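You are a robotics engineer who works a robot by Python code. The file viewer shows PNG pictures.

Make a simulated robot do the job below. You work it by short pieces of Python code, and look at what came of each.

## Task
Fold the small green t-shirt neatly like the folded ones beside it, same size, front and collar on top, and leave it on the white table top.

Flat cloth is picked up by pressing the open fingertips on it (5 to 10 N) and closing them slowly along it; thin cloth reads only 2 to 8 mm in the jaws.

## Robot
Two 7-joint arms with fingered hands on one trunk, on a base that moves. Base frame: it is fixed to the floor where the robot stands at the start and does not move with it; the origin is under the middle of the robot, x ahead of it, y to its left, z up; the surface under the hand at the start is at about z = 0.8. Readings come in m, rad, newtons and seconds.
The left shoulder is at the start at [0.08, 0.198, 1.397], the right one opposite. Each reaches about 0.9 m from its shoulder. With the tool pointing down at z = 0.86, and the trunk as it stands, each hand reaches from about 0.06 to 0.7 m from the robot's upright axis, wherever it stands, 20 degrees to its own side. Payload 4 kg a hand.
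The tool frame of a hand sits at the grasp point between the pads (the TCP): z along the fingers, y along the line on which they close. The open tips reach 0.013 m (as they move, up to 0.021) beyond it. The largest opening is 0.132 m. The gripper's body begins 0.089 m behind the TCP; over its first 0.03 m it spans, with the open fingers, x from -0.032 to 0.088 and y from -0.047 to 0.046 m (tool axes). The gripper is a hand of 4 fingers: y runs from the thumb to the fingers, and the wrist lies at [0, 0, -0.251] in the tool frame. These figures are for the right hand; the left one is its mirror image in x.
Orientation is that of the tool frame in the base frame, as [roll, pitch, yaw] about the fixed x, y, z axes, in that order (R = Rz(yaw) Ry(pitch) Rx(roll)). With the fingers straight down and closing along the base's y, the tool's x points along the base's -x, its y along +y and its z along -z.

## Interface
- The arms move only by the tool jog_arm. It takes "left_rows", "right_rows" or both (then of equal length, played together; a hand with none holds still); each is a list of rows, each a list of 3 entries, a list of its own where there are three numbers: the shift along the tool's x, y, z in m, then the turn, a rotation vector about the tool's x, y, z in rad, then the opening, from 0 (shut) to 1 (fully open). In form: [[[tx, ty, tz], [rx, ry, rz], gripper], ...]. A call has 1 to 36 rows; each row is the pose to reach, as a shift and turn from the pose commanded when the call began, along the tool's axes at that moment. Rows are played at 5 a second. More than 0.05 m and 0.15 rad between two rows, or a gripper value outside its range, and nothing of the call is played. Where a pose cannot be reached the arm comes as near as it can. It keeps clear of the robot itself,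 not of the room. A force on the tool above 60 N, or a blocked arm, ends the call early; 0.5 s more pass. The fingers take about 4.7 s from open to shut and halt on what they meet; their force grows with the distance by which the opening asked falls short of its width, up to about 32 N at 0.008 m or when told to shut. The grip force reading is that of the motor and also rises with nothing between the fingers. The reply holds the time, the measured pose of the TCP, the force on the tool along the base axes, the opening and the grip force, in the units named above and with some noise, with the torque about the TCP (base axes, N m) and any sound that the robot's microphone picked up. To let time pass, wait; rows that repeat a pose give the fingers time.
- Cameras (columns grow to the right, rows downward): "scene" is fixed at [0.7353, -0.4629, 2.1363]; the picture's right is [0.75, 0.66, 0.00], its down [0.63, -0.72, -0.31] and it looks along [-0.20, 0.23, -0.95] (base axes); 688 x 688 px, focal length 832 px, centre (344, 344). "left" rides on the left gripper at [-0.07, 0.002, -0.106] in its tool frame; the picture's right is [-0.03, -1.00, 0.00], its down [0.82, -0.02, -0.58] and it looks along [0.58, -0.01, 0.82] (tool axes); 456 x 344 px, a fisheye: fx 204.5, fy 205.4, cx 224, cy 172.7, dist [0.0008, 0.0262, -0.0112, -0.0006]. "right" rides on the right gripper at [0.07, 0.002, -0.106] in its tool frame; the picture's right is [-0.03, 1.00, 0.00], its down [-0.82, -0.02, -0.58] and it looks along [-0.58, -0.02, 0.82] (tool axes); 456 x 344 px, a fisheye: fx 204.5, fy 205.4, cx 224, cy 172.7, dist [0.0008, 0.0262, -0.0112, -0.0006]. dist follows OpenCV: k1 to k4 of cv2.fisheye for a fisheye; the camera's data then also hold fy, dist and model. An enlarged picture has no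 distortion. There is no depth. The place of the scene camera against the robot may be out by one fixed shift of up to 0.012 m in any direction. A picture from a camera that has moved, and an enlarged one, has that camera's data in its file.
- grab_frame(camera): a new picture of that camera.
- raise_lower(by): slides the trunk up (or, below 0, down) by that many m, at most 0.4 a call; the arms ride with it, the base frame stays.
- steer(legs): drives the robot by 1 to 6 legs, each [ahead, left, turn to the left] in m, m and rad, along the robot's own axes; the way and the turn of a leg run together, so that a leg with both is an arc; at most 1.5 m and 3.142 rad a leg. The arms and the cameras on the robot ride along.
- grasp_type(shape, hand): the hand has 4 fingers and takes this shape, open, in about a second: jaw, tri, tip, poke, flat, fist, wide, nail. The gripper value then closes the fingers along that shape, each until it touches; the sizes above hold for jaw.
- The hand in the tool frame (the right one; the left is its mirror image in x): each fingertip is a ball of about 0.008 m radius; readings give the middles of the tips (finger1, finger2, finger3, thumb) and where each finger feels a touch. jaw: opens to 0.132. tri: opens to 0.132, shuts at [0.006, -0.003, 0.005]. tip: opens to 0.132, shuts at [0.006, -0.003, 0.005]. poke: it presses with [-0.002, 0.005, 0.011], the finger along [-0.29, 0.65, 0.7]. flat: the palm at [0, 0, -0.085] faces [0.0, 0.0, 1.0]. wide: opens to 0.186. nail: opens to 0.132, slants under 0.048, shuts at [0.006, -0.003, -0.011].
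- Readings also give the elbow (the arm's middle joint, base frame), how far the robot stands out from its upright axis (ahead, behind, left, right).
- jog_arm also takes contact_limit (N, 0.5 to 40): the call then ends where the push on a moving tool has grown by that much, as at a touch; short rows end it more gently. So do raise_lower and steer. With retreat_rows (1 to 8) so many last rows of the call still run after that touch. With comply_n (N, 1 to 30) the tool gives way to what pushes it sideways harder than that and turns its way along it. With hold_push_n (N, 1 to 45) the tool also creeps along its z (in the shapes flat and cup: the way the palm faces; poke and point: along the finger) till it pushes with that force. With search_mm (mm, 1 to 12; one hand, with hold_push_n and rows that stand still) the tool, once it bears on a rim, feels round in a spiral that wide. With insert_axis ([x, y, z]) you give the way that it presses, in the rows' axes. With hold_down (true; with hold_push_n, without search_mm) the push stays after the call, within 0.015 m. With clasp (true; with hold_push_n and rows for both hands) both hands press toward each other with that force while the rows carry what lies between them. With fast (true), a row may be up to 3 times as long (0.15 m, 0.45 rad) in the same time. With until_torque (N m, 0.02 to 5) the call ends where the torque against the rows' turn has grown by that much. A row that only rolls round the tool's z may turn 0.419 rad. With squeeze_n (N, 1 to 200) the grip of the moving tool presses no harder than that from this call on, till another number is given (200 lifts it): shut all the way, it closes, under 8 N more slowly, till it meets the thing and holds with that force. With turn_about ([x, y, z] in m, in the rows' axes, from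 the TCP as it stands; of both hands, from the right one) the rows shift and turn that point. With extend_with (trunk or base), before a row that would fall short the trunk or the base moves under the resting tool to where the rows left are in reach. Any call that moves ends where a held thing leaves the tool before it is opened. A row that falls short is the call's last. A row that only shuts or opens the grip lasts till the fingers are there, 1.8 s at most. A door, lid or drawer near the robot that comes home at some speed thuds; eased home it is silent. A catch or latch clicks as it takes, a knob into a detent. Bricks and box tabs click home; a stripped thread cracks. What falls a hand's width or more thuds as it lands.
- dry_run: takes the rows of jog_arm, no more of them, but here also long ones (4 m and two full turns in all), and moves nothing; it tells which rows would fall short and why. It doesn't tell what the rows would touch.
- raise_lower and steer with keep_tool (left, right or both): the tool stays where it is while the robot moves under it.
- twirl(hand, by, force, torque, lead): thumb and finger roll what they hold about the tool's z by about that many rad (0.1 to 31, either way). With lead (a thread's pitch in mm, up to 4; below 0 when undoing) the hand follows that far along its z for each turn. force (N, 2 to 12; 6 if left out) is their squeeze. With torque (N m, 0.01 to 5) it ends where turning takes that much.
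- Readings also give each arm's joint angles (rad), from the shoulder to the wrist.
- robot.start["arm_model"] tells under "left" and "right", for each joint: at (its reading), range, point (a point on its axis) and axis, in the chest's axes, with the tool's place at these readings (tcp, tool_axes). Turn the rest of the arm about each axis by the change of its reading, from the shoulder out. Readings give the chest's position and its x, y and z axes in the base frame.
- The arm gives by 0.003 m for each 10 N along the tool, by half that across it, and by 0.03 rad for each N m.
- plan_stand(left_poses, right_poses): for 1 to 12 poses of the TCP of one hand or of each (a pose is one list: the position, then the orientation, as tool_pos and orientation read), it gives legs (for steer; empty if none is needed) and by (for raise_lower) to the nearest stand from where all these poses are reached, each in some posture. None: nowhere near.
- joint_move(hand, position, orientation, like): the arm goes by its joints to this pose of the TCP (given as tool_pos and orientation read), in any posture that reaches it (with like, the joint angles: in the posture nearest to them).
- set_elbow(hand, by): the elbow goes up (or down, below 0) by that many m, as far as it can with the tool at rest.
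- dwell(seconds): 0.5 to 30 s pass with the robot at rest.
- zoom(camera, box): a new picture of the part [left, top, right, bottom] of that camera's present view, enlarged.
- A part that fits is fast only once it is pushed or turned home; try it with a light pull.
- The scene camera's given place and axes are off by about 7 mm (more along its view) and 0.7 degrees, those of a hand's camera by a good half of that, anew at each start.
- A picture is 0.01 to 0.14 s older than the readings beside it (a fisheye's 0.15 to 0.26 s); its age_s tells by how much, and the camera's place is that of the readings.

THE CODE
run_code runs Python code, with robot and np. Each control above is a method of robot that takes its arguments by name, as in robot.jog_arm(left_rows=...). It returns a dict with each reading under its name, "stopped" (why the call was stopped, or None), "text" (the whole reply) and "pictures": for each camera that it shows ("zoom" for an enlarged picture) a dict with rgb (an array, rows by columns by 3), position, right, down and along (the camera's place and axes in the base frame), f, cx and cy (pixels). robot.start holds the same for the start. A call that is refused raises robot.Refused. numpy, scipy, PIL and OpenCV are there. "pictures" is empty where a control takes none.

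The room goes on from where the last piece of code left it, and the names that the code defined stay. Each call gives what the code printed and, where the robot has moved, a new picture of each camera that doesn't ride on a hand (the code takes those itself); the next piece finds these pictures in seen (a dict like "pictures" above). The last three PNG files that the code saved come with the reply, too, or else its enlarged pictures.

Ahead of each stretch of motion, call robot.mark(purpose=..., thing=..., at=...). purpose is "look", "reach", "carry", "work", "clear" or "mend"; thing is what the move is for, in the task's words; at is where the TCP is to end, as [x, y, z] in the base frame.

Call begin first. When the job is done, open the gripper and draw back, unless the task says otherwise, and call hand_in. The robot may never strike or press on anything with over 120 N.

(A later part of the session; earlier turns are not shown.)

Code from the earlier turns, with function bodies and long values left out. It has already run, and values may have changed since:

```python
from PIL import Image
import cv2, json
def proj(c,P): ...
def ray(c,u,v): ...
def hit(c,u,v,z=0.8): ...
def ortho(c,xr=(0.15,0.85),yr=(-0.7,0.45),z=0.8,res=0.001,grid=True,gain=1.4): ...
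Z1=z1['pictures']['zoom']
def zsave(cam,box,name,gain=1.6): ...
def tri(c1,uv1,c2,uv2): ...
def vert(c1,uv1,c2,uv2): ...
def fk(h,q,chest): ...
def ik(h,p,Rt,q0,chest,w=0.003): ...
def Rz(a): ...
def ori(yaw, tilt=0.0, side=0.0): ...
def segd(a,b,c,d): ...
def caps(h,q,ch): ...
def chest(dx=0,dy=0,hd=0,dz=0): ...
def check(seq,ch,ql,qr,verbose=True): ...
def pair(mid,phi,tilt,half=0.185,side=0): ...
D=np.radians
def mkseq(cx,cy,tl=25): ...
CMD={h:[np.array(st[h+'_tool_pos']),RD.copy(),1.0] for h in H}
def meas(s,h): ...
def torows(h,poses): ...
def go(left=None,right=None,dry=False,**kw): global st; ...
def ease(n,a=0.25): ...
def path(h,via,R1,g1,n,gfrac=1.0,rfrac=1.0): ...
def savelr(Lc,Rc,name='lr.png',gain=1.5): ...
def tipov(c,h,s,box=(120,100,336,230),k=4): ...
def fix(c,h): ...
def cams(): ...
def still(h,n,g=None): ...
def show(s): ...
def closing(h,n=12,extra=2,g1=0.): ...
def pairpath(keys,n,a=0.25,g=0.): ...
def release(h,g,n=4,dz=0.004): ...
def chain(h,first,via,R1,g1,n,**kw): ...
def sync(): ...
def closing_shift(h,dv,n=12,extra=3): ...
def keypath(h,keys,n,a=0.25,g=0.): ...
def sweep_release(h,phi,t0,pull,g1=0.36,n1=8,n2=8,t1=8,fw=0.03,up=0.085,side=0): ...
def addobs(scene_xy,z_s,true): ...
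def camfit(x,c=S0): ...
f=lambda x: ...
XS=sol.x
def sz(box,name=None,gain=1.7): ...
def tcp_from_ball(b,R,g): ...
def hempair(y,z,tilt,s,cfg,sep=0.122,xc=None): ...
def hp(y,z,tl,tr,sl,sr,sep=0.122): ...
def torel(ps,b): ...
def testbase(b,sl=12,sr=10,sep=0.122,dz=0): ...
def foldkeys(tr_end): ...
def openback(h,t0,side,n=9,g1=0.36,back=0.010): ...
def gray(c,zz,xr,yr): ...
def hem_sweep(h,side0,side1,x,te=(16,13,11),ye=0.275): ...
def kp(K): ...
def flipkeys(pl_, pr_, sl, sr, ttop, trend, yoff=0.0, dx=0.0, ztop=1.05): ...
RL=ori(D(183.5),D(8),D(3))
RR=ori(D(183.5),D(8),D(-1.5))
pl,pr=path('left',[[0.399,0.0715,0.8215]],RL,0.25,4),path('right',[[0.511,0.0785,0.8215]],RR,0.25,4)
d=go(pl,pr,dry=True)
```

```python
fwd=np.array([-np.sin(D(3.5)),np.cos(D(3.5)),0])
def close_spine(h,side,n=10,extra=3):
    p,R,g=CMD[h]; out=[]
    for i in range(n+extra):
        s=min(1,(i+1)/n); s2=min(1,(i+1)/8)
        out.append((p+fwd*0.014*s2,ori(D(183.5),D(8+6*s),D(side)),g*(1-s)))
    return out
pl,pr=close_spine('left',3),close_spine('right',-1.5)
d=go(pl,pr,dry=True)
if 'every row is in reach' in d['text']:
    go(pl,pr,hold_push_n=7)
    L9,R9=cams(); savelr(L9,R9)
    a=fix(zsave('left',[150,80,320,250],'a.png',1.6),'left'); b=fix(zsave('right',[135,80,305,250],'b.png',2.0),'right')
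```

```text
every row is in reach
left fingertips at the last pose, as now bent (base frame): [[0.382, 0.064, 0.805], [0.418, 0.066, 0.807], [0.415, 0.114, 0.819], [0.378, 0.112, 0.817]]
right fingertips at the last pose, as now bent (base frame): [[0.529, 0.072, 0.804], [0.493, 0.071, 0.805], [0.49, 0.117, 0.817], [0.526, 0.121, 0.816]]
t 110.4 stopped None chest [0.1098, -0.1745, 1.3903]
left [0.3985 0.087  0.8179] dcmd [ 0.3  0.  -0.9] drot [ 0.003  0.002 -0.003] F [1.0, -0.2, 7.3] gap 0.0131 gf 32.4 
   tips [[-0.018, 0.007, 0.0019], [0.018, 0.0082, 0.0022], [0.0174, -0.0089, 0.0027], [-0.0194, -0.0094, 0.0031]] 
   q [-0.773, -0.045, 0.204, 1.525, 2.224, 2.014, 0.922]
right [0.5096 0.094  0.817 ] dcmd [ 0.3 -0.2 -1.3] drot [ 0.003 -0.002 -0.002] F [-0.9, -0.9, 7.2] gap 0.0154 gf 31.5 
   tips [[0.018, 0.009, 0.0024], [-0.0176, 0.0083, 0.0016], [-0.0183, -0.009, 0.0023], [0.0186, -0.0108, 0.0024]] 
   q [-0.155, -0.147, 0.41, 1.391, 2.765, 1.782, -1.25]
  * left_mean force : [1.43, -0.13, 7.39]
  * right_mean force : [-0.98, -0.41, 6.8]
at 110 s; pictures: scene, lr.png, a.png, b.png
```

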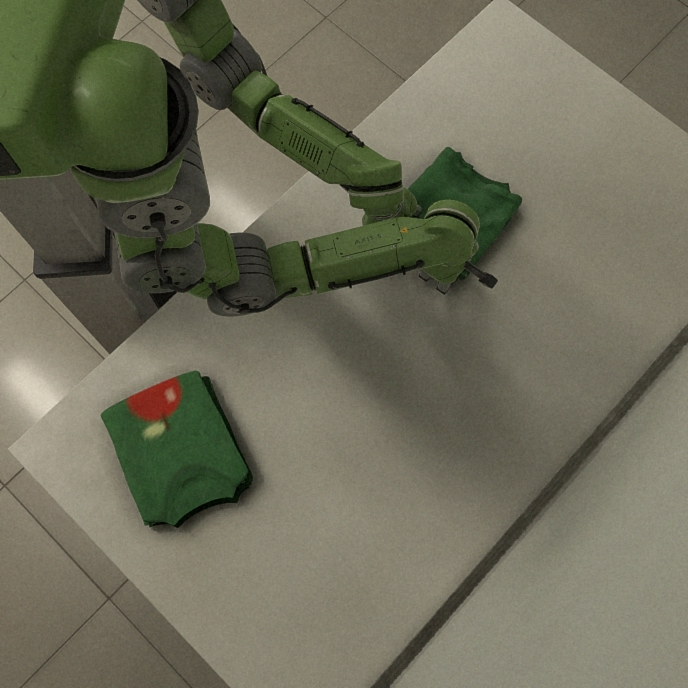

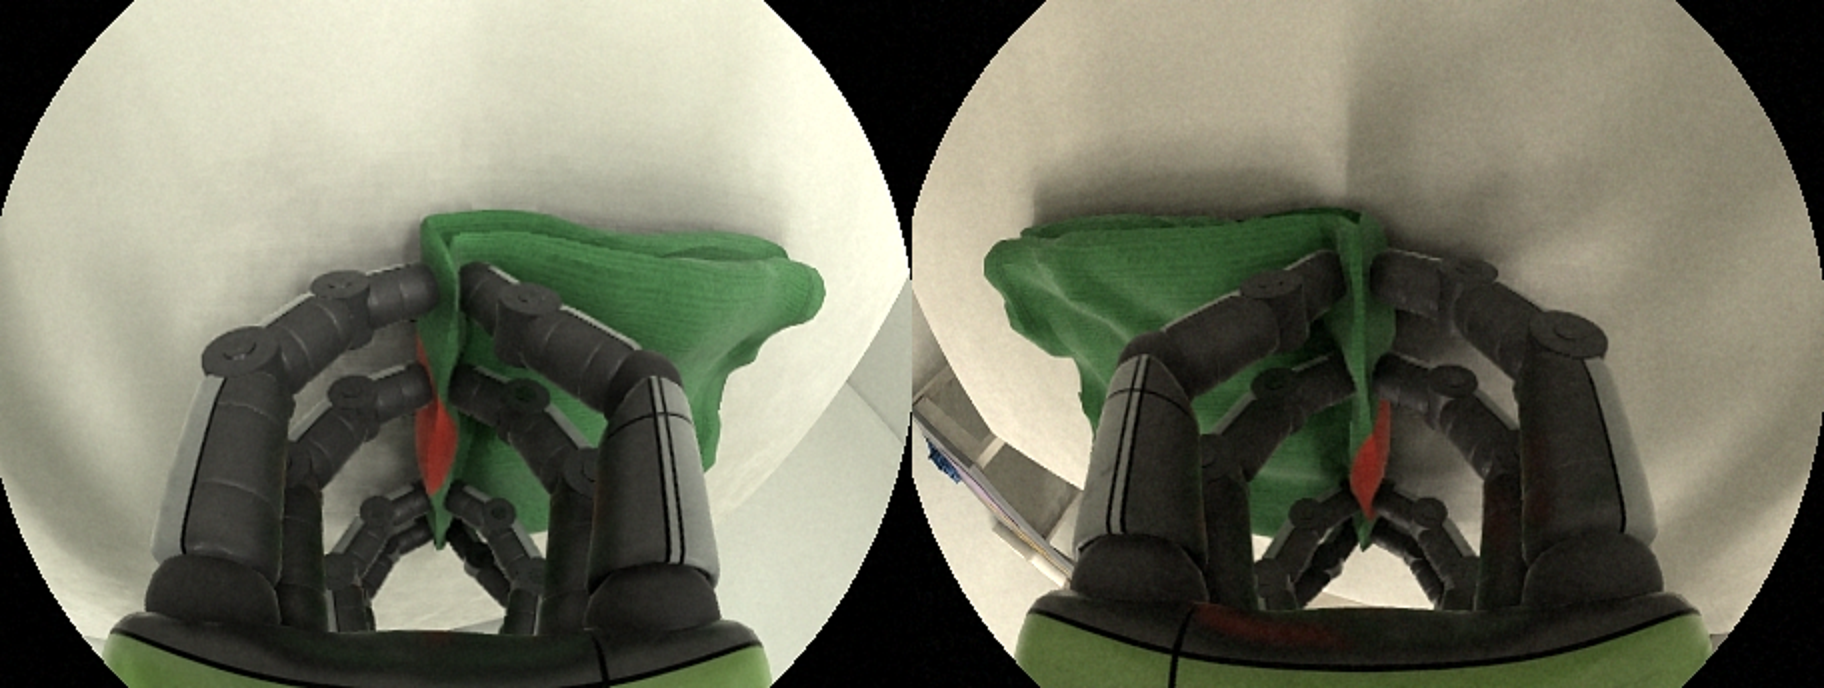

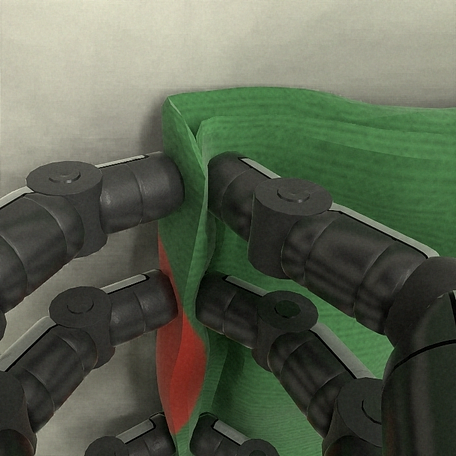

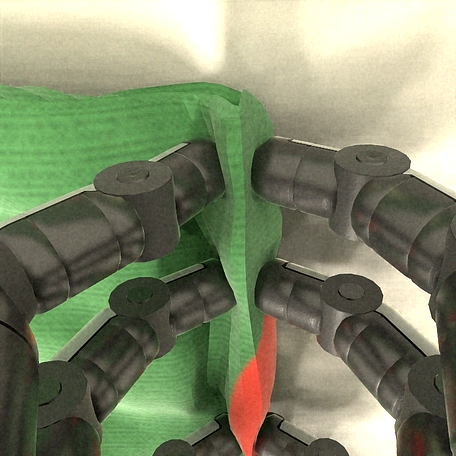

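```python
sync()
for ttop,tr,yoff,dx in ((1,22,-0.006,-0.01),(1,20,0,-0.01),(1,18,0,0),(3,16,0,0)):
    KL,KR=flipkeys(CMD['left'][0],CMD['right'][0],3,1.5,ttop,tr,yoff,dx)
    KL[-1][2]=KR[-1][2]=0.829
    pl,pr=keypath('left',KL,36,0.1),keypath('right',KR,36,0.1)
    print(ttop,tr,yoff,dx); d=go(pl,pr,dry=True)
    if 'every row is in reach' in d['text']: break
print(np.array([p[0] for p in pr]).round(3)[:,1:].tolist())
if 'every row is in reach' in d['text']:
    robot.mark(purpose='work',thing='small green t-shirt: turn the packet over, front and collar on top',at=pr[-1][0].tolist())
    go(pl,pr)
    L9,R9=cams(); savelr(L9,R9); z=sz([300,170,540,410],'a.png')
    i1=ortho(L9,xr=(0.32,0.58),yr=(-0.09,0.23),res=0.0005,z=0.82); i2=ortho(R9,xr=(0.32,0.58),yr=(-0.09,0.23),res=0.0005,z=0.82)
    Image.fromarray(np.hstack([np.array(i1),np.array(i2)])).save('o2.png')
```

```text
1 22 -0.006 -0.01
every row is in reach
left fingertips at the last pose, as now bent (base frame): [[0.371, 0.158, 0.828], [0.407, 0.16, 0.83], [0.406, 0.175, 0.822], [0.369, 0.172, 0.819]]
right fingertips at the last pose, as now bent (base frame): [[0.518, 0.165, 0.827], [0.482, 0.164, 0.827], [0.481, 0.18, 0.821], [0.517, 0.183, 0.818]]
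[[0.094, 0.818], [0.093, 0.824], [0.092, 0.836], [0.089, 0.852], [0.084, 0.872], [0.077, 0.896], [0.067, 0.923], [0.053, 0.95], [0.036, 0.976], [0.016, 0.999], [-0.006, 1.017], [-0.026, 1.032], [-0.043, 1.042], [-0.056, 1.048], [-0.063, 1.051], [-0.067, 1.05], [-0.066, 1.047], [-0.062, 1.041], [-0.055, 1.034], [-0.044, 1.026], [-0.03, 1.016], [-0.013, 1.005], [0.006, 0.991], [0.027, 0.973], [0.05, 0.952], [0.072, 0.93], [0.094, 0.909], [0.114, 0.89], [0.131, 0.873], [0.145, 0.859], [0.155, 0.849], [0.163, 0.841], [0.168, 0.835], [0.171, 0.831], [0.173, 0.829], [0.173, 0.829]]
t 118.2 stopped None chest [0.1111, -0.1715, 1.3864]
left [0.3882 0.1672 0.8277] dcmd [-0.3  1.2 -1.3] drot [ 0.004 -0.002 -0.004] F [-1.3, -0.3, 5.2] gap 0.0117 gf 32.2 
   tips [[-0.0183, 0.0087, 0.0031], [0.018, 0.009, 0.0023], [0.0182, -0.0082, 0.0017], [-0.019, -0.0082, 0.0029]] 
   q [-0.131, -0.014, 0.634, 0.901, 2.822, 2.164, 0.262]
right [0.4982 0.1729 0.8267] dcmd [-1.4 -0.1 -2.3] drot [ 0.005  0.004 -0.   ] F [-0.4, 0.9, 2.0] gap 0.014 gf 32.5 
   tips [[0.0175, 0.0096, 0.0027], [-0.0175, 0.0089, 0.0031], [-0.0178, -0.0084, 0.0023], [0.0181, -0.0089, 0.0025]] 
   q [-0.435, 0.909, 0.01, 0.264, 2.423, 1.871, -0.981]
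at 118 s; pictures: scene, lr.png, a.png, o2.png
```

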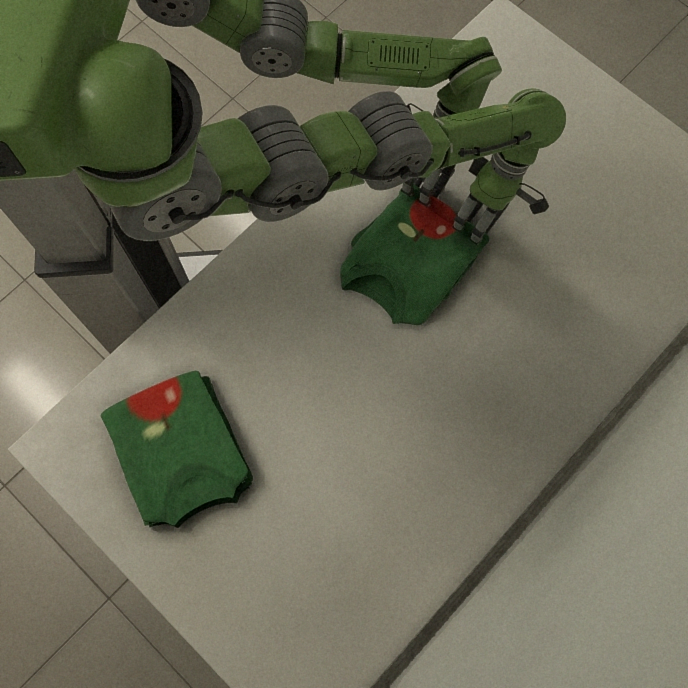

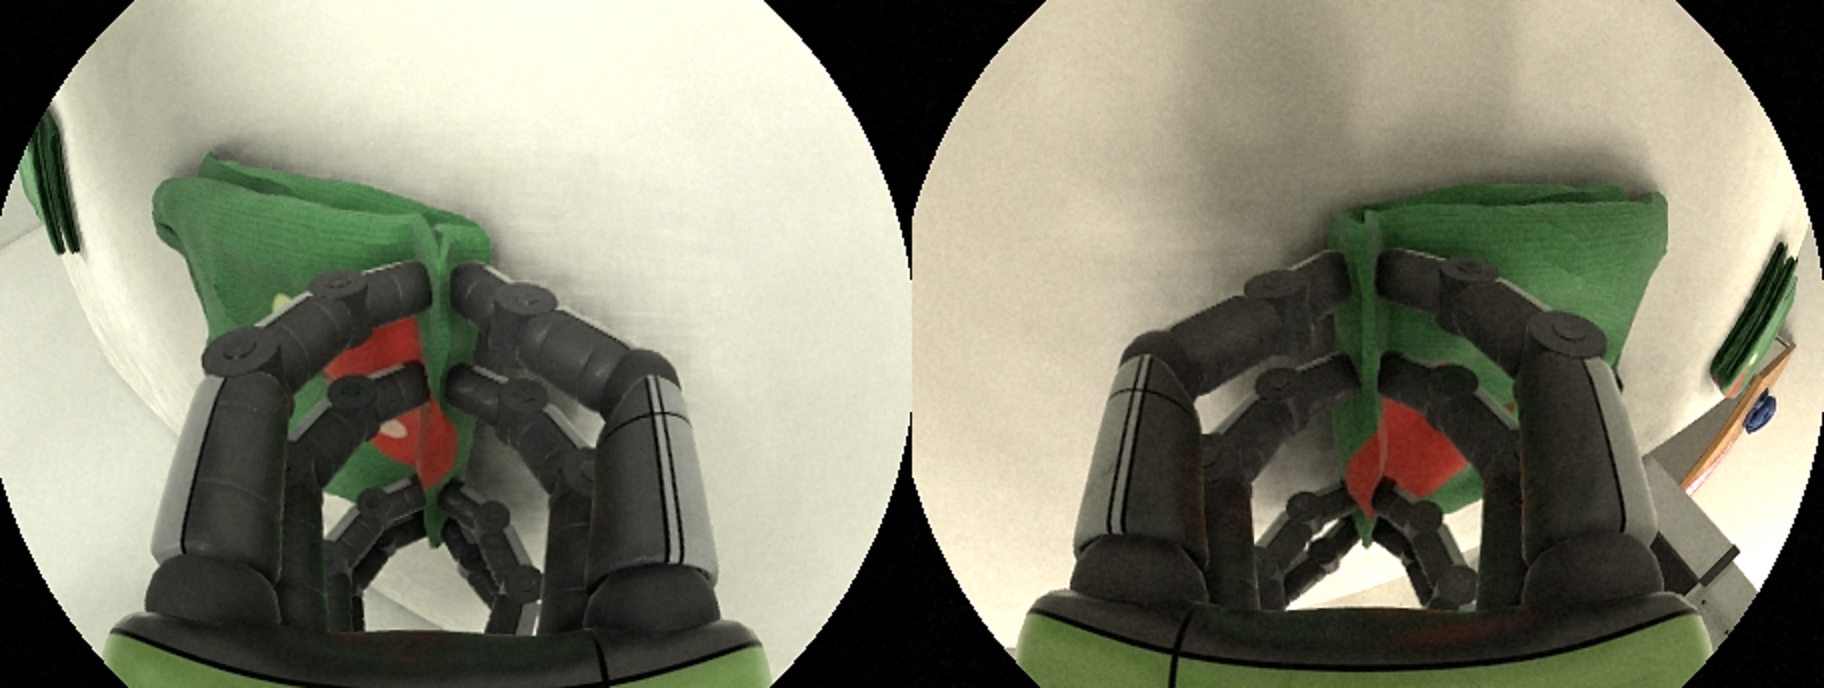

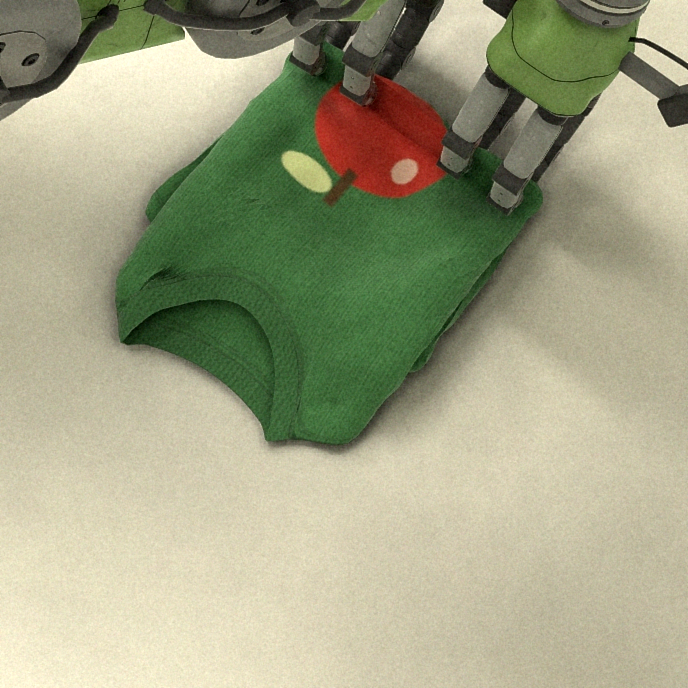

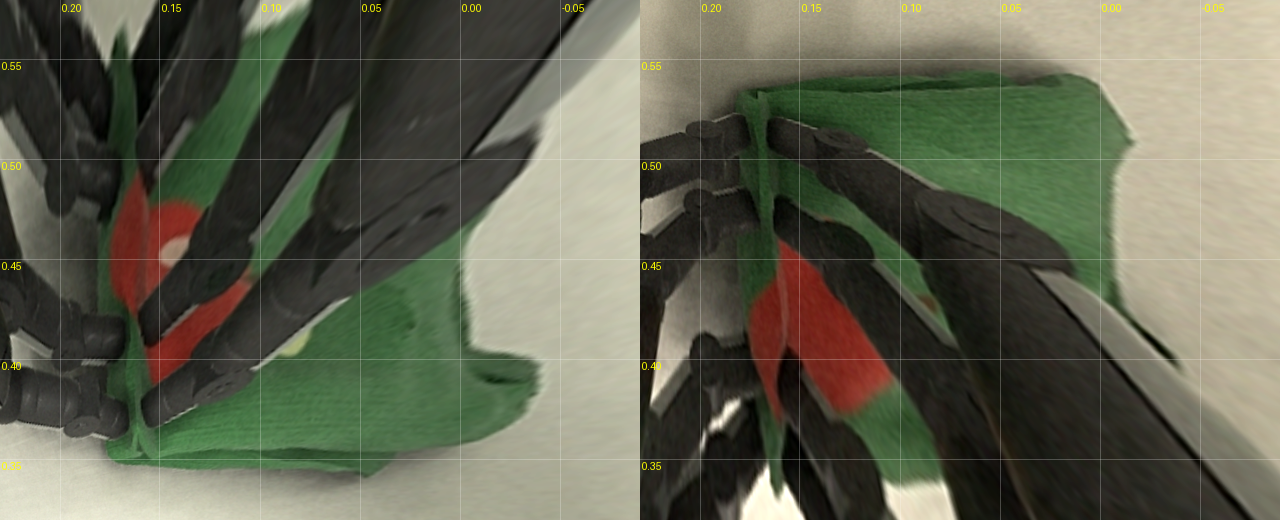

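```python
a=fix(zsave('left',[65,45,185,165],None or 'a.png',1.6),'left'); b=fix(zsave('right',[275,60,395,180],'b.png',2.2),'right')
Image.fromarray(np.hstack([np.array(Image.open('a.png')),np.array(Image.open('b.png'))])).resize((1824,912),Image.BICUBIC).save('lr.png')
z=sz([325,190,495,360],'a.png')
ortho(z,xr=(0.32,0.58),yr=(-0.09,0.23),res=0.0004,z=0.82).save('o1.png')
```

```text
at 118 s; pictures: lr.png, a.png, o1.png
```

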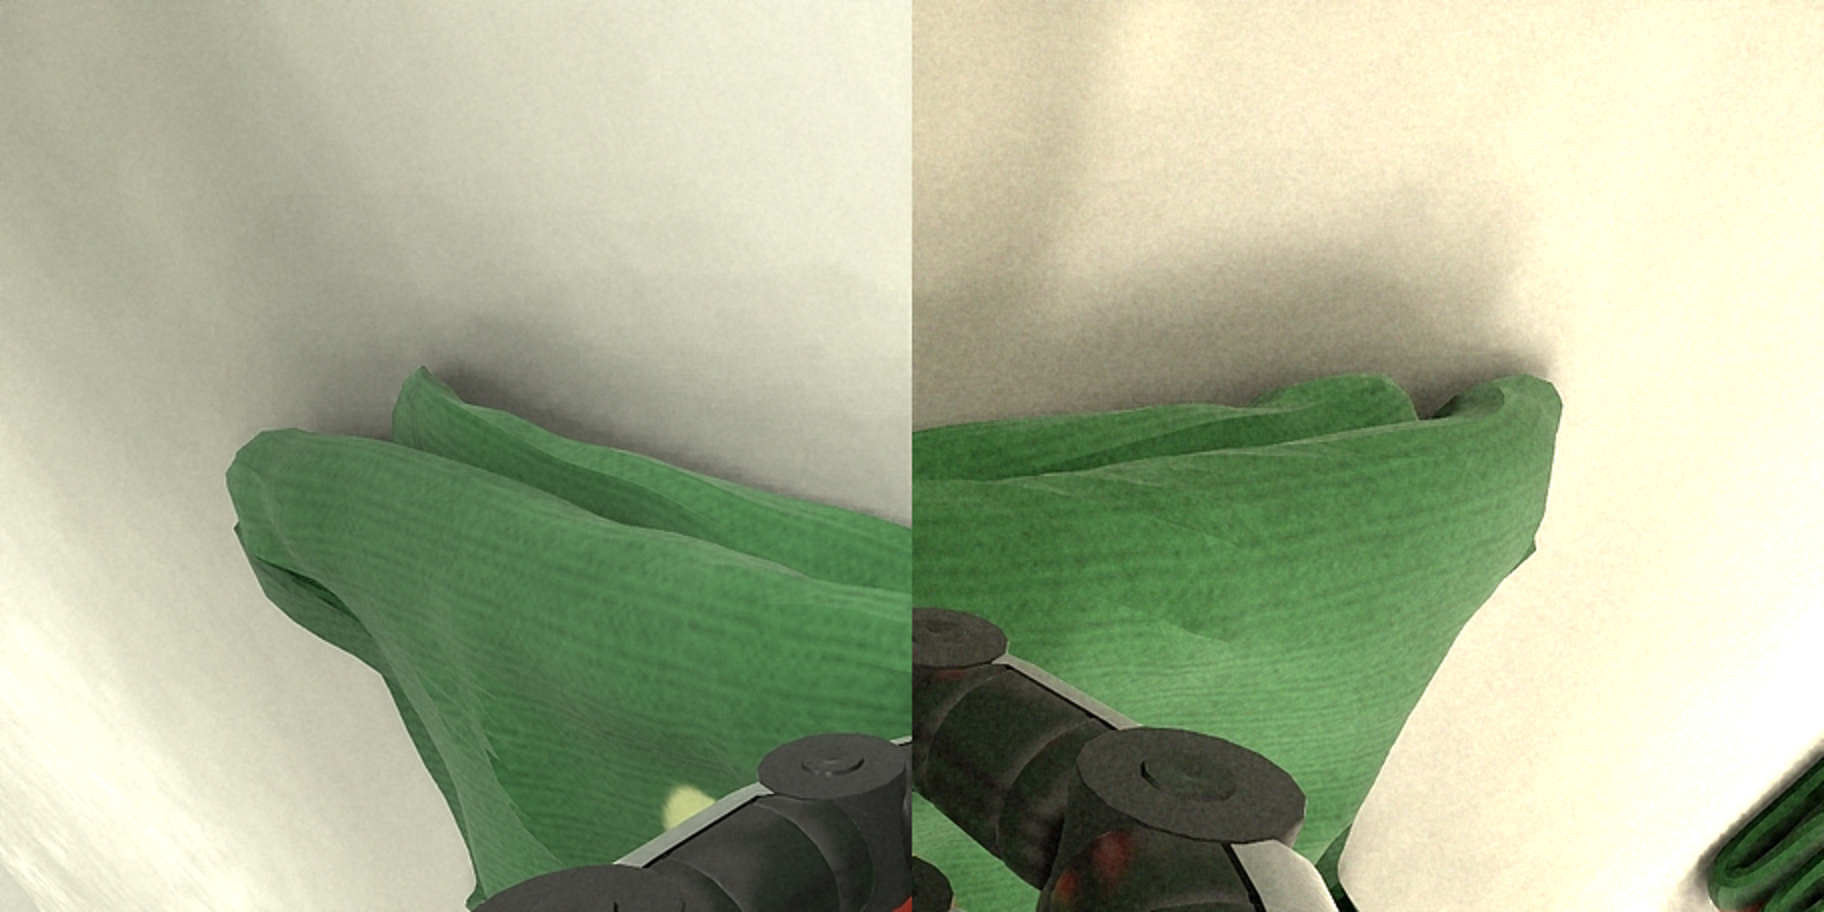

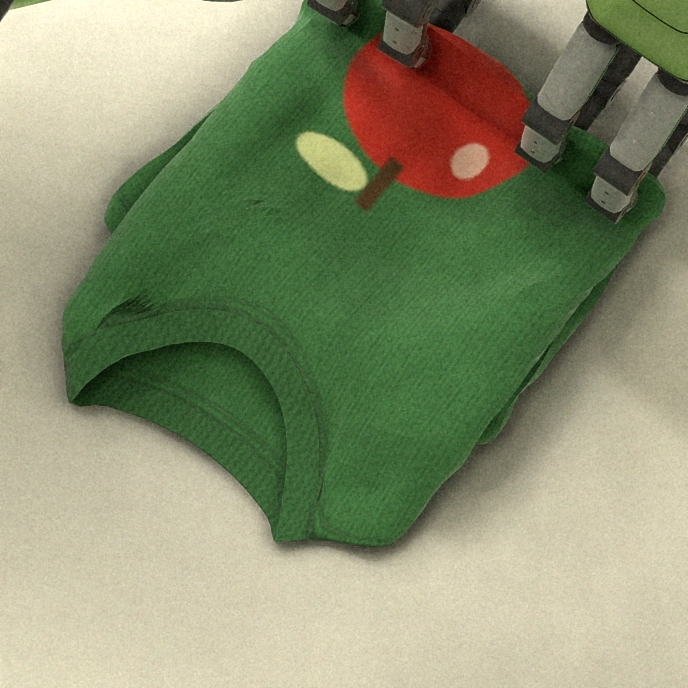

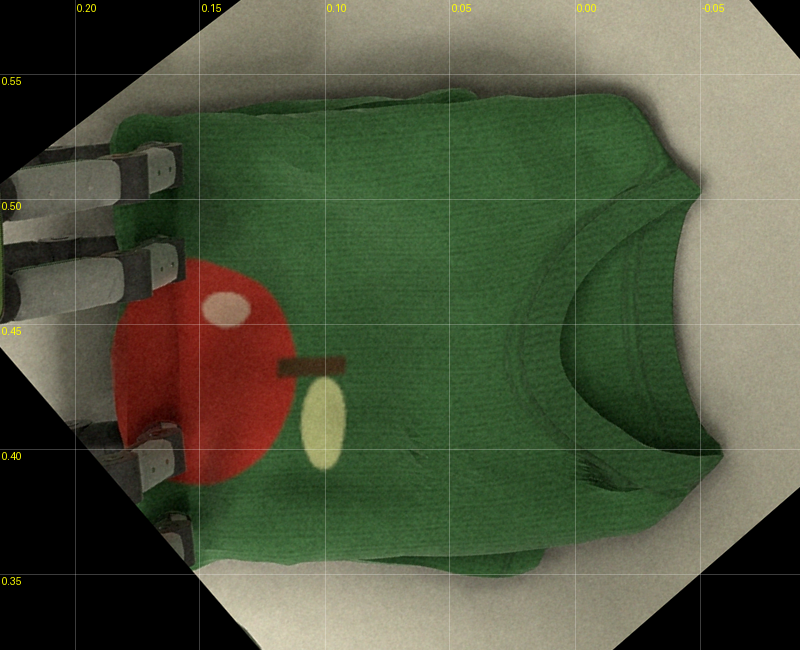

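```python
for n,u in (('peak',(210,184)),('rear',(197,205)),('rear2',(197,220)),('side',(232,202))):
    print('L',n,[hit(a,*u,zz).round(3).tolist() for zz in (0.803,0.815,0.83)])
for n,u in (('peak',(228,187)),('rear',(246,197)),('rear2',(252,208)),('side',(185,196))):
    print('R',n,[hit(b,*u,zz).round(3).tolist() for zz in (0.803,0.815,0.83)])
for n,u in (('near rear',(107,230)),('near peak',(106,205)),('near side',(130,175)),('far rear',(484,444)),('far peak',(500,435)),('nk near',(73,403)),('nk far',(277,541))):
    print('S',n,[hit(z,*u,zz).round(3).tolist() for zz in (0.803,0.815,0.83)])
print(tri(z,(106,207),a,(210,184)),tri(z,(500,435),b,(228,187)),tri(z,(73,403),a,(118,264)),tri(z,(277,541),b,(311,274)))
print('leaf',tri(z,(297,137),a,(335,403)))
Lf=L9; Rf=R9
i1=ortho(a,xr=(0.32,0.44),yr=(-0.09,0.12),res=0.0003,z=0.81); i2=ortho(b,xr=(0.46,0.58),yr=(-0.09,0.12),res=0.0003,z=0.81,gain=2)
Image.fromarray(np.vstack([np.array(i2),np.array(i1)])).save('o2.png')
```

```text
L peak [[0.348, 0.018, 0.803], [0.344, 0.038, 0.815], [0.338, 0.064, 0.83]]
L rear [[0.357, 0.005, 0.803], [0.352, 0.027, 0.815], [0.345, 0.054, 0.83]]
L rear2 [[0.363, 0.001, 0.803], [0.357, 0.024, 0.815], [0.349, 0.051, 0.83]]
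L side [[0.352, 0.027, 0.803], [0.348, 0.047, 0.815], [0.341, 0.071, 0.83]]
R peak [[0.541, 0.031, 0.803], [0.543, 0.049, 0.815], [0.547, 0.072, 0.83]]
R rear [[0.537, 0.018, 0.803], [0.54, 0.037, 0.815], [0.544, 0.062, 0.83]]
R rear2 [[0.532, 0.011, 0.803], [0.536, 0.032, 0.815], [0.54, 0.057, 0.83]]
R side [[0.538, 0.051, 0.803], [0.541, 0.068, 0.815], [0.545, 0.088, 0.83]]
S near rear [[0.353, 0.018, 0.803], [0.357, 0.014, 0.815], [0.361, 0.009, 0.83]]
S near peak [[0.345, 0.027, 0.803], [0.349, 0.023, 0.815], [0.353, 0.017, 0.83]]
S near side [[0.344, 0.045, 0.803], [0.347, 0.04, 0.815], [0.352, 0.035, 0.83]]
S far rear [[0.541, 0.047, 0.803], [0.543, 0.043, 0.815], [0.545, 0.037, 0.83]]
S far peak [[0.543, 0.055, 0.803], [0.545, 0.05, 0.815], [0.547, 0.044, 0.83]]
S nk near [[0.395, -0.053, 0.803], [0.398, -0.057, 0.815], [0.402, -0.061, 0.83]]
S nk far [[0.502, -0.045, 0.803], [0.504, -0.048, 0.815], [0.506, -0.053, 0.83]]
(array([0.3469, 0.0247, 0.807 ]), np.float64(0.0004)) (array([0.5444, 0.0501, 0.8156]), np.float64(0.0018)) (array([ 0.3936, -0.0568,  0.8112]), np.float64(0.0073)) (array([ 0.5021, -0.0459,  0.8075]), np.float64(0.0006))
leaf (array([0.396 , 0.095 , 0.8321]), np.float64(0.0011))
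at 118 s; pictures: o2.png
```

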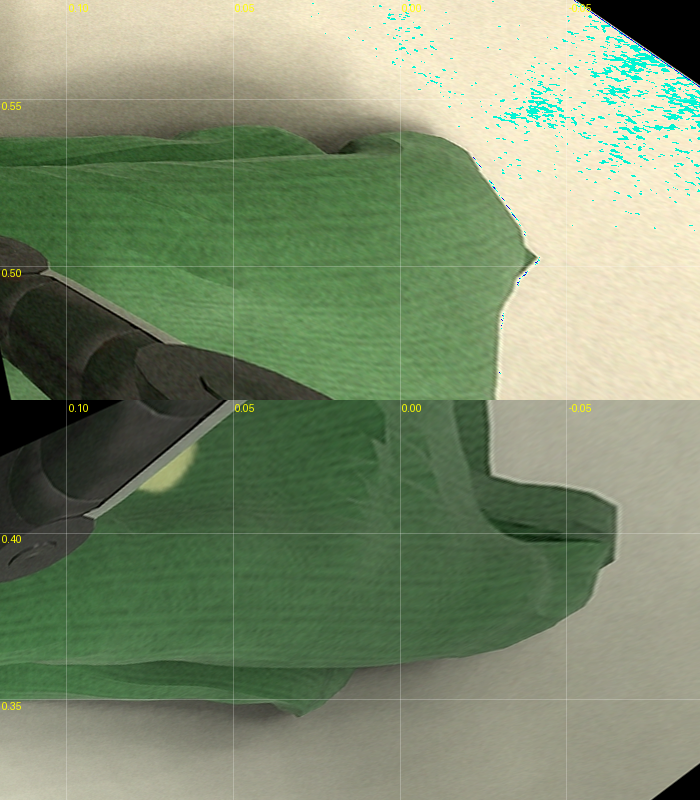

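```python
sync()
pL=CMD['left'][0]; pR=CMD['right'][0]
KL=[[*pL,183.5,-28,3],[pL[0]-0.002,pL[1]+0.022,0.85,183.5,-25,3],[pL[0]-0.004,pL[1]+0.06,0.858,183.5,-22,3],[pL[0]-0.006,pL[1]+0.095,0.83,183.5,-20,3]]
for te in (-2,2,5):
    KR=[[*pR,183.5,-22,-1.5],[pR[0]-0.002,pR[1]+0.022,0.85,183.5,-13,-1.5],[pR[0]-0.004,pR[1]+0.06,0.858,183.5,te-4,-1.5],[pR[0]-0.006,pR[1]+0.095,0.83,183.5,te,-1.5]]
    pl,pr=keypath('left',KL,12),keypath('right',KR,12)
    print(te); d=go(pl,pr,dry=True)
    if 'every row is in reach' in d['text']: break
if 'every row is in reach' in d['text']:
    robot.mark(purpose='mend',thing='small green t-shirt: draw it along so the curled hem rolls out',at=pr[-1][0].tolist())
    go(pl,pr)
    L9,R9=cams(); savelr(L9,R9); z=sz([340,140,530,330],'a.png')
    ortho(z,xr=(0.32,0.58),yr=(0.005,0.325),res=0.0004,z=0.82).save('o1.png')
```

```text
-2
every row is in reach
left fingertips at the last pose, as now bent (base frame): [[0.365, 0.252, 0.829], [0.401, 0.253, 0.831], [0.4, 0.27, 0.826], [0.364, 0.268, 0.823]]
right fingertips at the last pose, as now bent (base frame): [[0.511, 0.257, 0.828], [0.475, 0.256, 0.829], [0.474, 0.273, 0.83], [0.51, 0.276, 0.829]]
t 121.8 stopped None chest [0.1112, -0.1709, 1.3879]
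left [0.3821 0.2619 0.8298] dcmd [-0.1 -0.3 -0.2] drot [ 0.001 -0.002 -0.006] F [-0.6, 0.2, 3.1] gap 0.0117 gf 32.0 
   tips [[-0.0183, 0.0087, 0.0031], [0.018, 0.009, 0.0023], [0.0182, -0.0082, 0.0017], [-0.019, -0.0082, 0.0029]] 
   q [-0.017, 0.143, 0.579, 0.796, 2.724, 2.1, 0.166]
right [0.4931 0.2662 0.8315] dcmd [ 0.9 -1.7  1.5] drot [ 0.005  0.    -0.002] F [-0.4, -0.1, 0.4] gap 0.0138 gf 32.5 
   tips [[0.0179, 0.0088, 0.0019], [-0.0175, 0.0089, 0.0031], [-0.0178, -0.0084, 0.0023], [0.0178, -0.0104, 0.0028]] 
   q [-0.44, 0.85, 0.005, 0.469, 2.669, 1.625, -0.895]
at 122 s; pictures: scene, lr.png, a.png, o1.png
```

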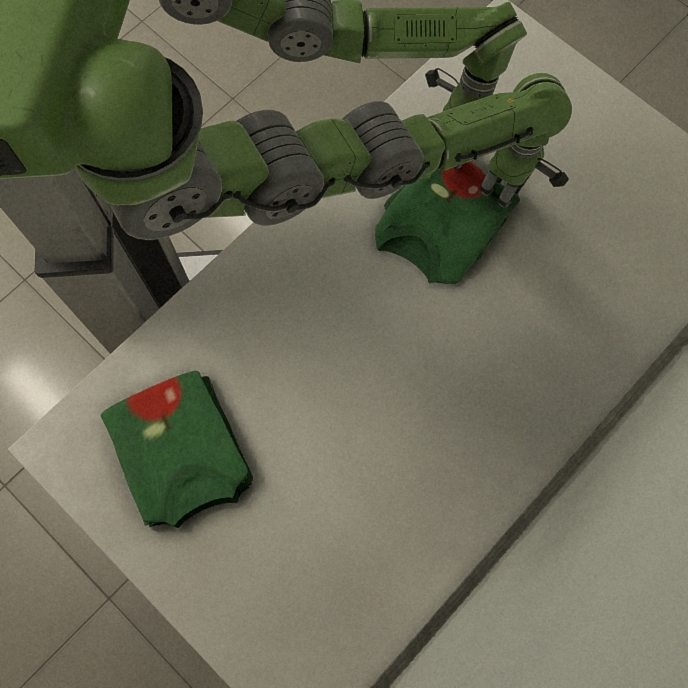

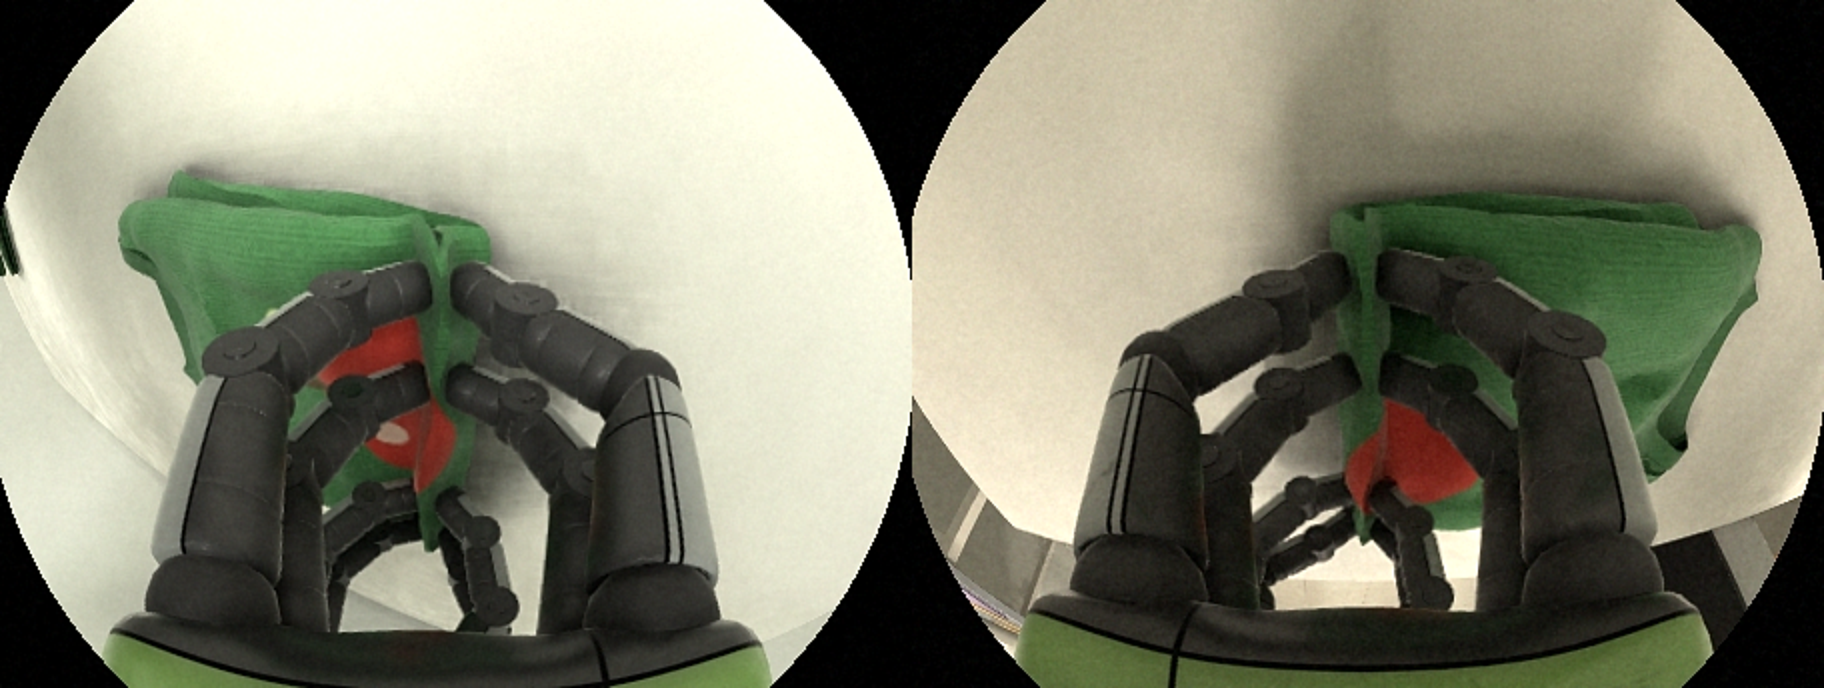

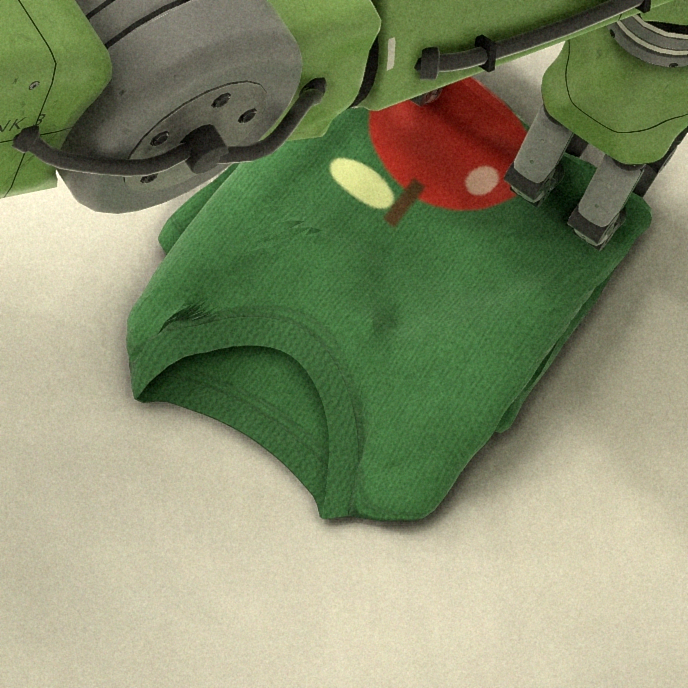

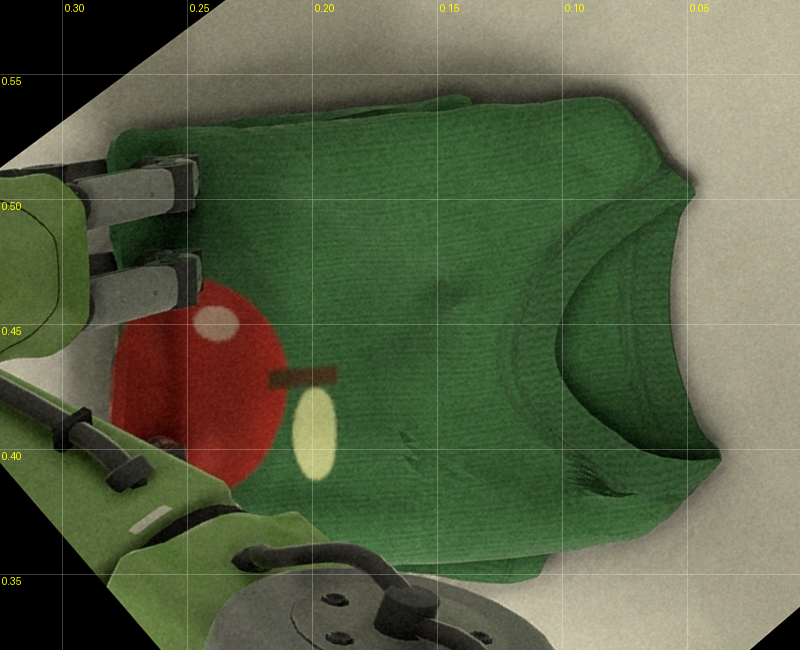

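```python
a=fix(zsave('left',[45,60,185,200],'a.png',1.6),'left'); b=fix(zsave('right',[305,90,455,240],'b.png',2.2),'right')
Image.fromarray(np.hstack([np.array(Image.open('a.png')),np.array(Image.open('b.png'))])).resize((1824,912),Image.BICUBIC).save('lr.png')
z=sz([365,150,525,310],'c.png',2.0)
Zm=camfit(XS,Z1)
for zz in (0.825,0.835):
    P={n:hit(Zm,*uv,zz) for n,uv in dict(b1=(70,222),b2=(402,70),t1=(219,588),t2=(579,418),n1=(326,602),n2=(527,506)).items()}
    print(zz,'w',np.linalg.norm(P['b1']-P['b2']).round(4),np.linalg.norm(P['t1']-P['t2']).round(4),'len',np.linalg.norm((P['b1']+P['b2']-P['n1']-P['n2'])/2).round(4))
m=sz([85,355,275,545])
im=ortho(m,xr=(0.2,0.55),yr=(-0.62,-0.27),z=0.83,res=0.0005,grid=False,gain=1.0); A_=np.array(im).astype(int)
mask=((A_[...,1]-A_[...,2]>12)&(A_[...,1]>A_[...,0]+8)|(A_[...,0]>A_[...,1]+40)).astype(np.uint8)
cn=max(cv2.findContours(mask,cv2.RETR_EXTERNAL,cv2.CHAIN_APPROX_NONE)[0],key=cv2.contourArea); rc=cv2.minAreaRect(cn); print('pile rect',np.array(rc[1])*0.0005,rc[2],cv2.contourArea(cn)/(rc[1][0]*rc[1][1]))
```

```text
0.825 w 0.1705 0.1788 len 0.2173
0.835 w 0.1692 0.1775 len 0.2156
pile rect [0.18493663 0.23312701] 24.129972457885742 0.7786470654658824
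at 122 s; pictures: b.png, lr.png, c.png
```

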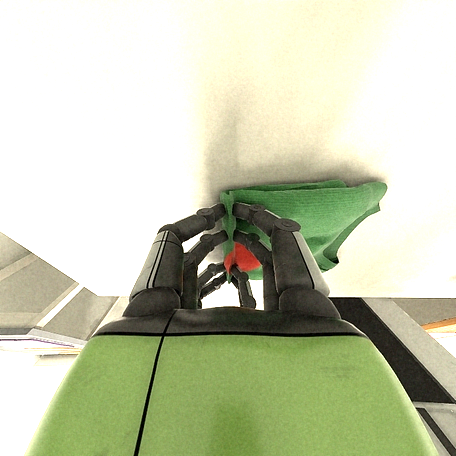

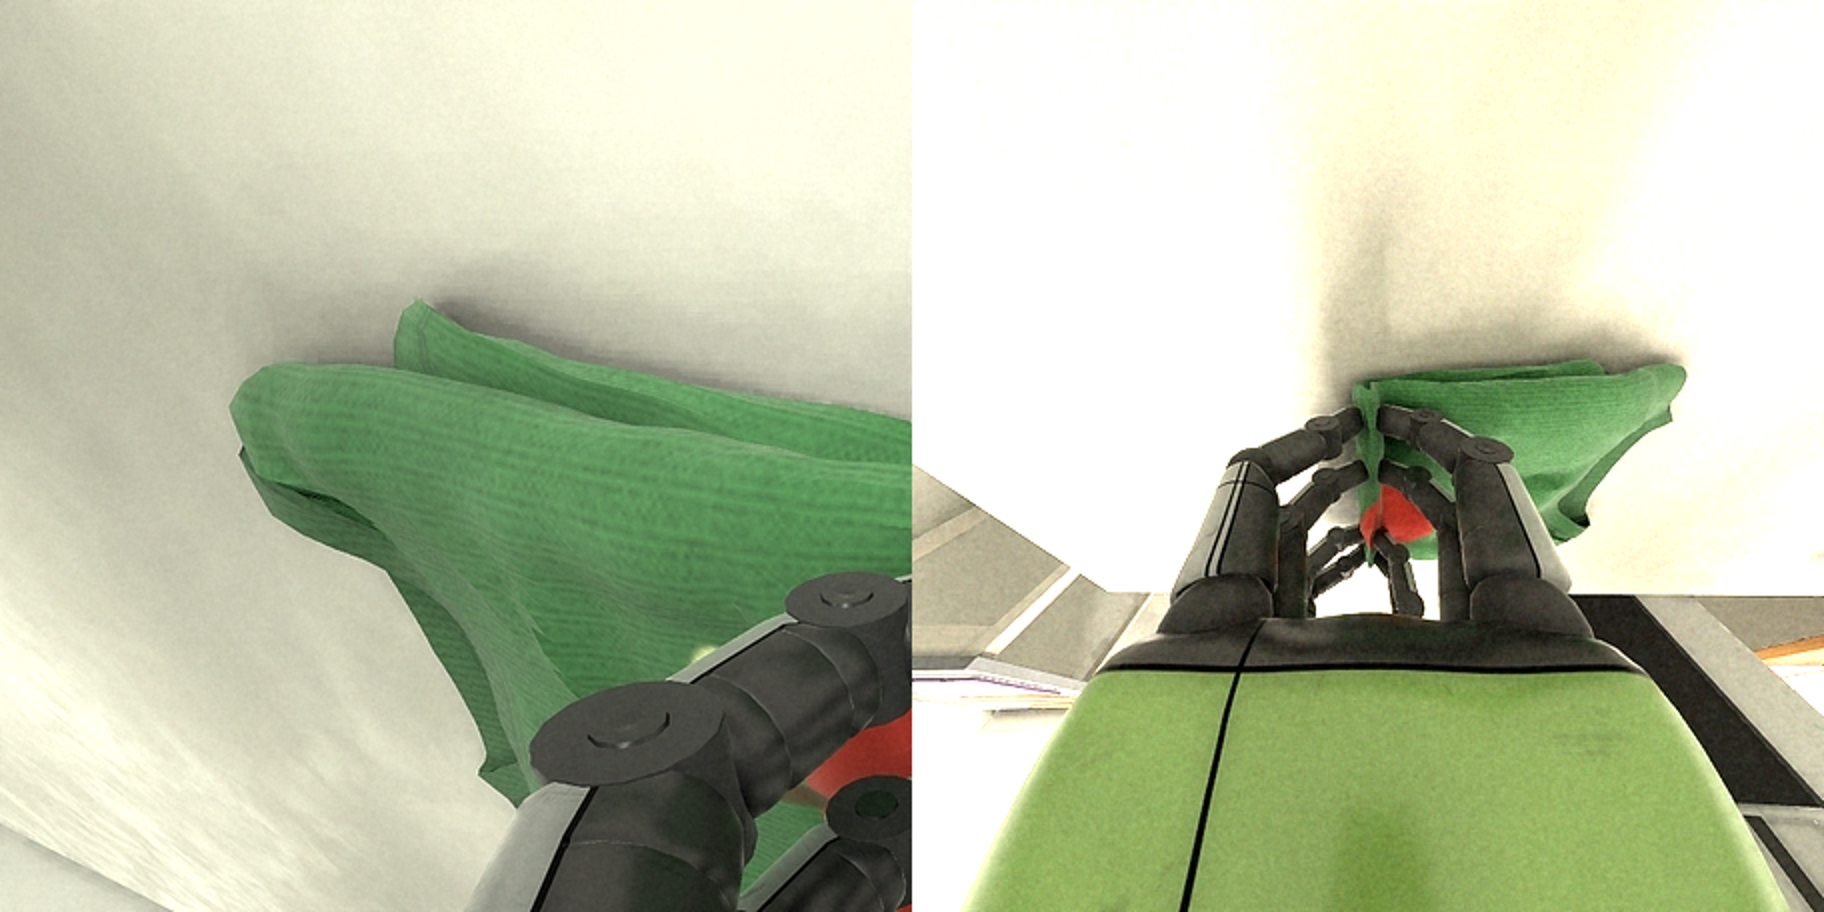

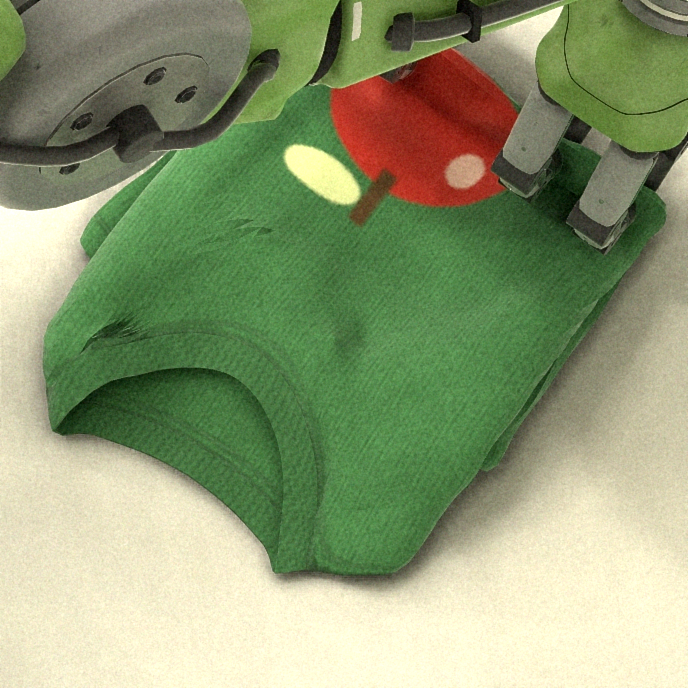

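```python
sync()
def release_fwd(h,t0,t1,side,yaw=183.5,g1=0.33,n1=9,n2=5,fw=0.0,up=0.04):
    p,R,_=CMD[h]; ball=p+0.008*R[:,1]; nv=np.array([np.sin(D(yaw)),-np.cos(D(yaw)),0]); out=[]
    for i in range(n1):
        s=(i+1)/n1; Rr=ori(D(yaw),D(t0+(t1-t0)*s),D(side)); bb=ball+np.array([0,0,0.003*s]); ge=g1*max(0,s-0.2)/0.8
        out.append((bb-(0.008+ge*0.066)*Rr[:,1],Rr,g1*s))
    p1=out[-1][0]
    for s in ease(n2): out.append((p1+nv*fw*s+np.array([0,0,up*s]),Rr,g1))
    return out
pl=release_fwd('left',-20,0,3,fw=-0.012); pr=release_fwd('right',-2,6,-1.5,fw=-0.012)
d=go(pl,pr,dry=True)
if 'every row is in reach' in d['text']:
    robot.mark(purpose='clear',thing='small green t-shirt: let the folded edge settle',at=pr[-1][0].tolist())
    go(pl,pr)
    L9,R9=cams(); savelr(L9,R9); z=sz([340,130,540,330],'a.png')
    i1=ortho(L9,xr=(0.32,0.58),yr=(0.02,0.33),res=0.0005,z=0.815); i2=ortho(R9,xr=(0.32,0.58),yr=(0.02,0.33),res=0.0005,z=0.815)
    Image.fromarray(np.hstack([np.array(i1),np.array(i2)])).save('o2.png')
```

```text
every row is in reach
left fingertips at the last pose, as now bent (base frame): [[0.365, 0.263, 0.872], [0.401, 0.264, 0.874], [0.4, 0.281, 0.875], [0.363, 0.28, 0.872]]
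right fingertips at the last pose, as now bent (base frame): [[0.51, 0.268, 0.874], [0.474, 0.266, 0.874], [0.473, 0.282, 0.877], [0.509, 0.287, 0.875]]
t 125.8 stopped None chest [0.1112, -0.1711, 1.3879]
left [0.3822 0.272  0.8758] dcmd [ 0.7 -0.1  0.3] drot [ 0.002 -0.002 -0.005] F [0.9, 2.5, 0.5] gap 0.0426 gf 0.1 
   tips [[-0.0178, 0.0295, 0.0056], [0.0179, 0.0302, 0.0063], [0.0184, -0.0289, 0.0057], [-0.0191, -0.0289, 0.0054]] 
   q [-0.155, -0.108, 0.77, 1.086, 2.454, 2.098, 0.29]
right [0.4922 0.2756 0.8778] dcmd [-0.3 -0.2 -0.1] drot [ 0.002  0.    -0.005] F [0.5, 1.1, -0.8] gap 0.0421 gf 0.0 
   tips [[0.0185, 0.0302, 0.0056], [-0.0177, 0.0286, 0.006], [-0.0179, -0.0293, 0.0062], [0.0174, -0.03, 0.0052]] 
   q [-0.422, 0.552, 0.26, 0.792, 2.632, 1.831, -1.002]
at 126 s; pictures: scene, lr.png, a.png, o2.png
```

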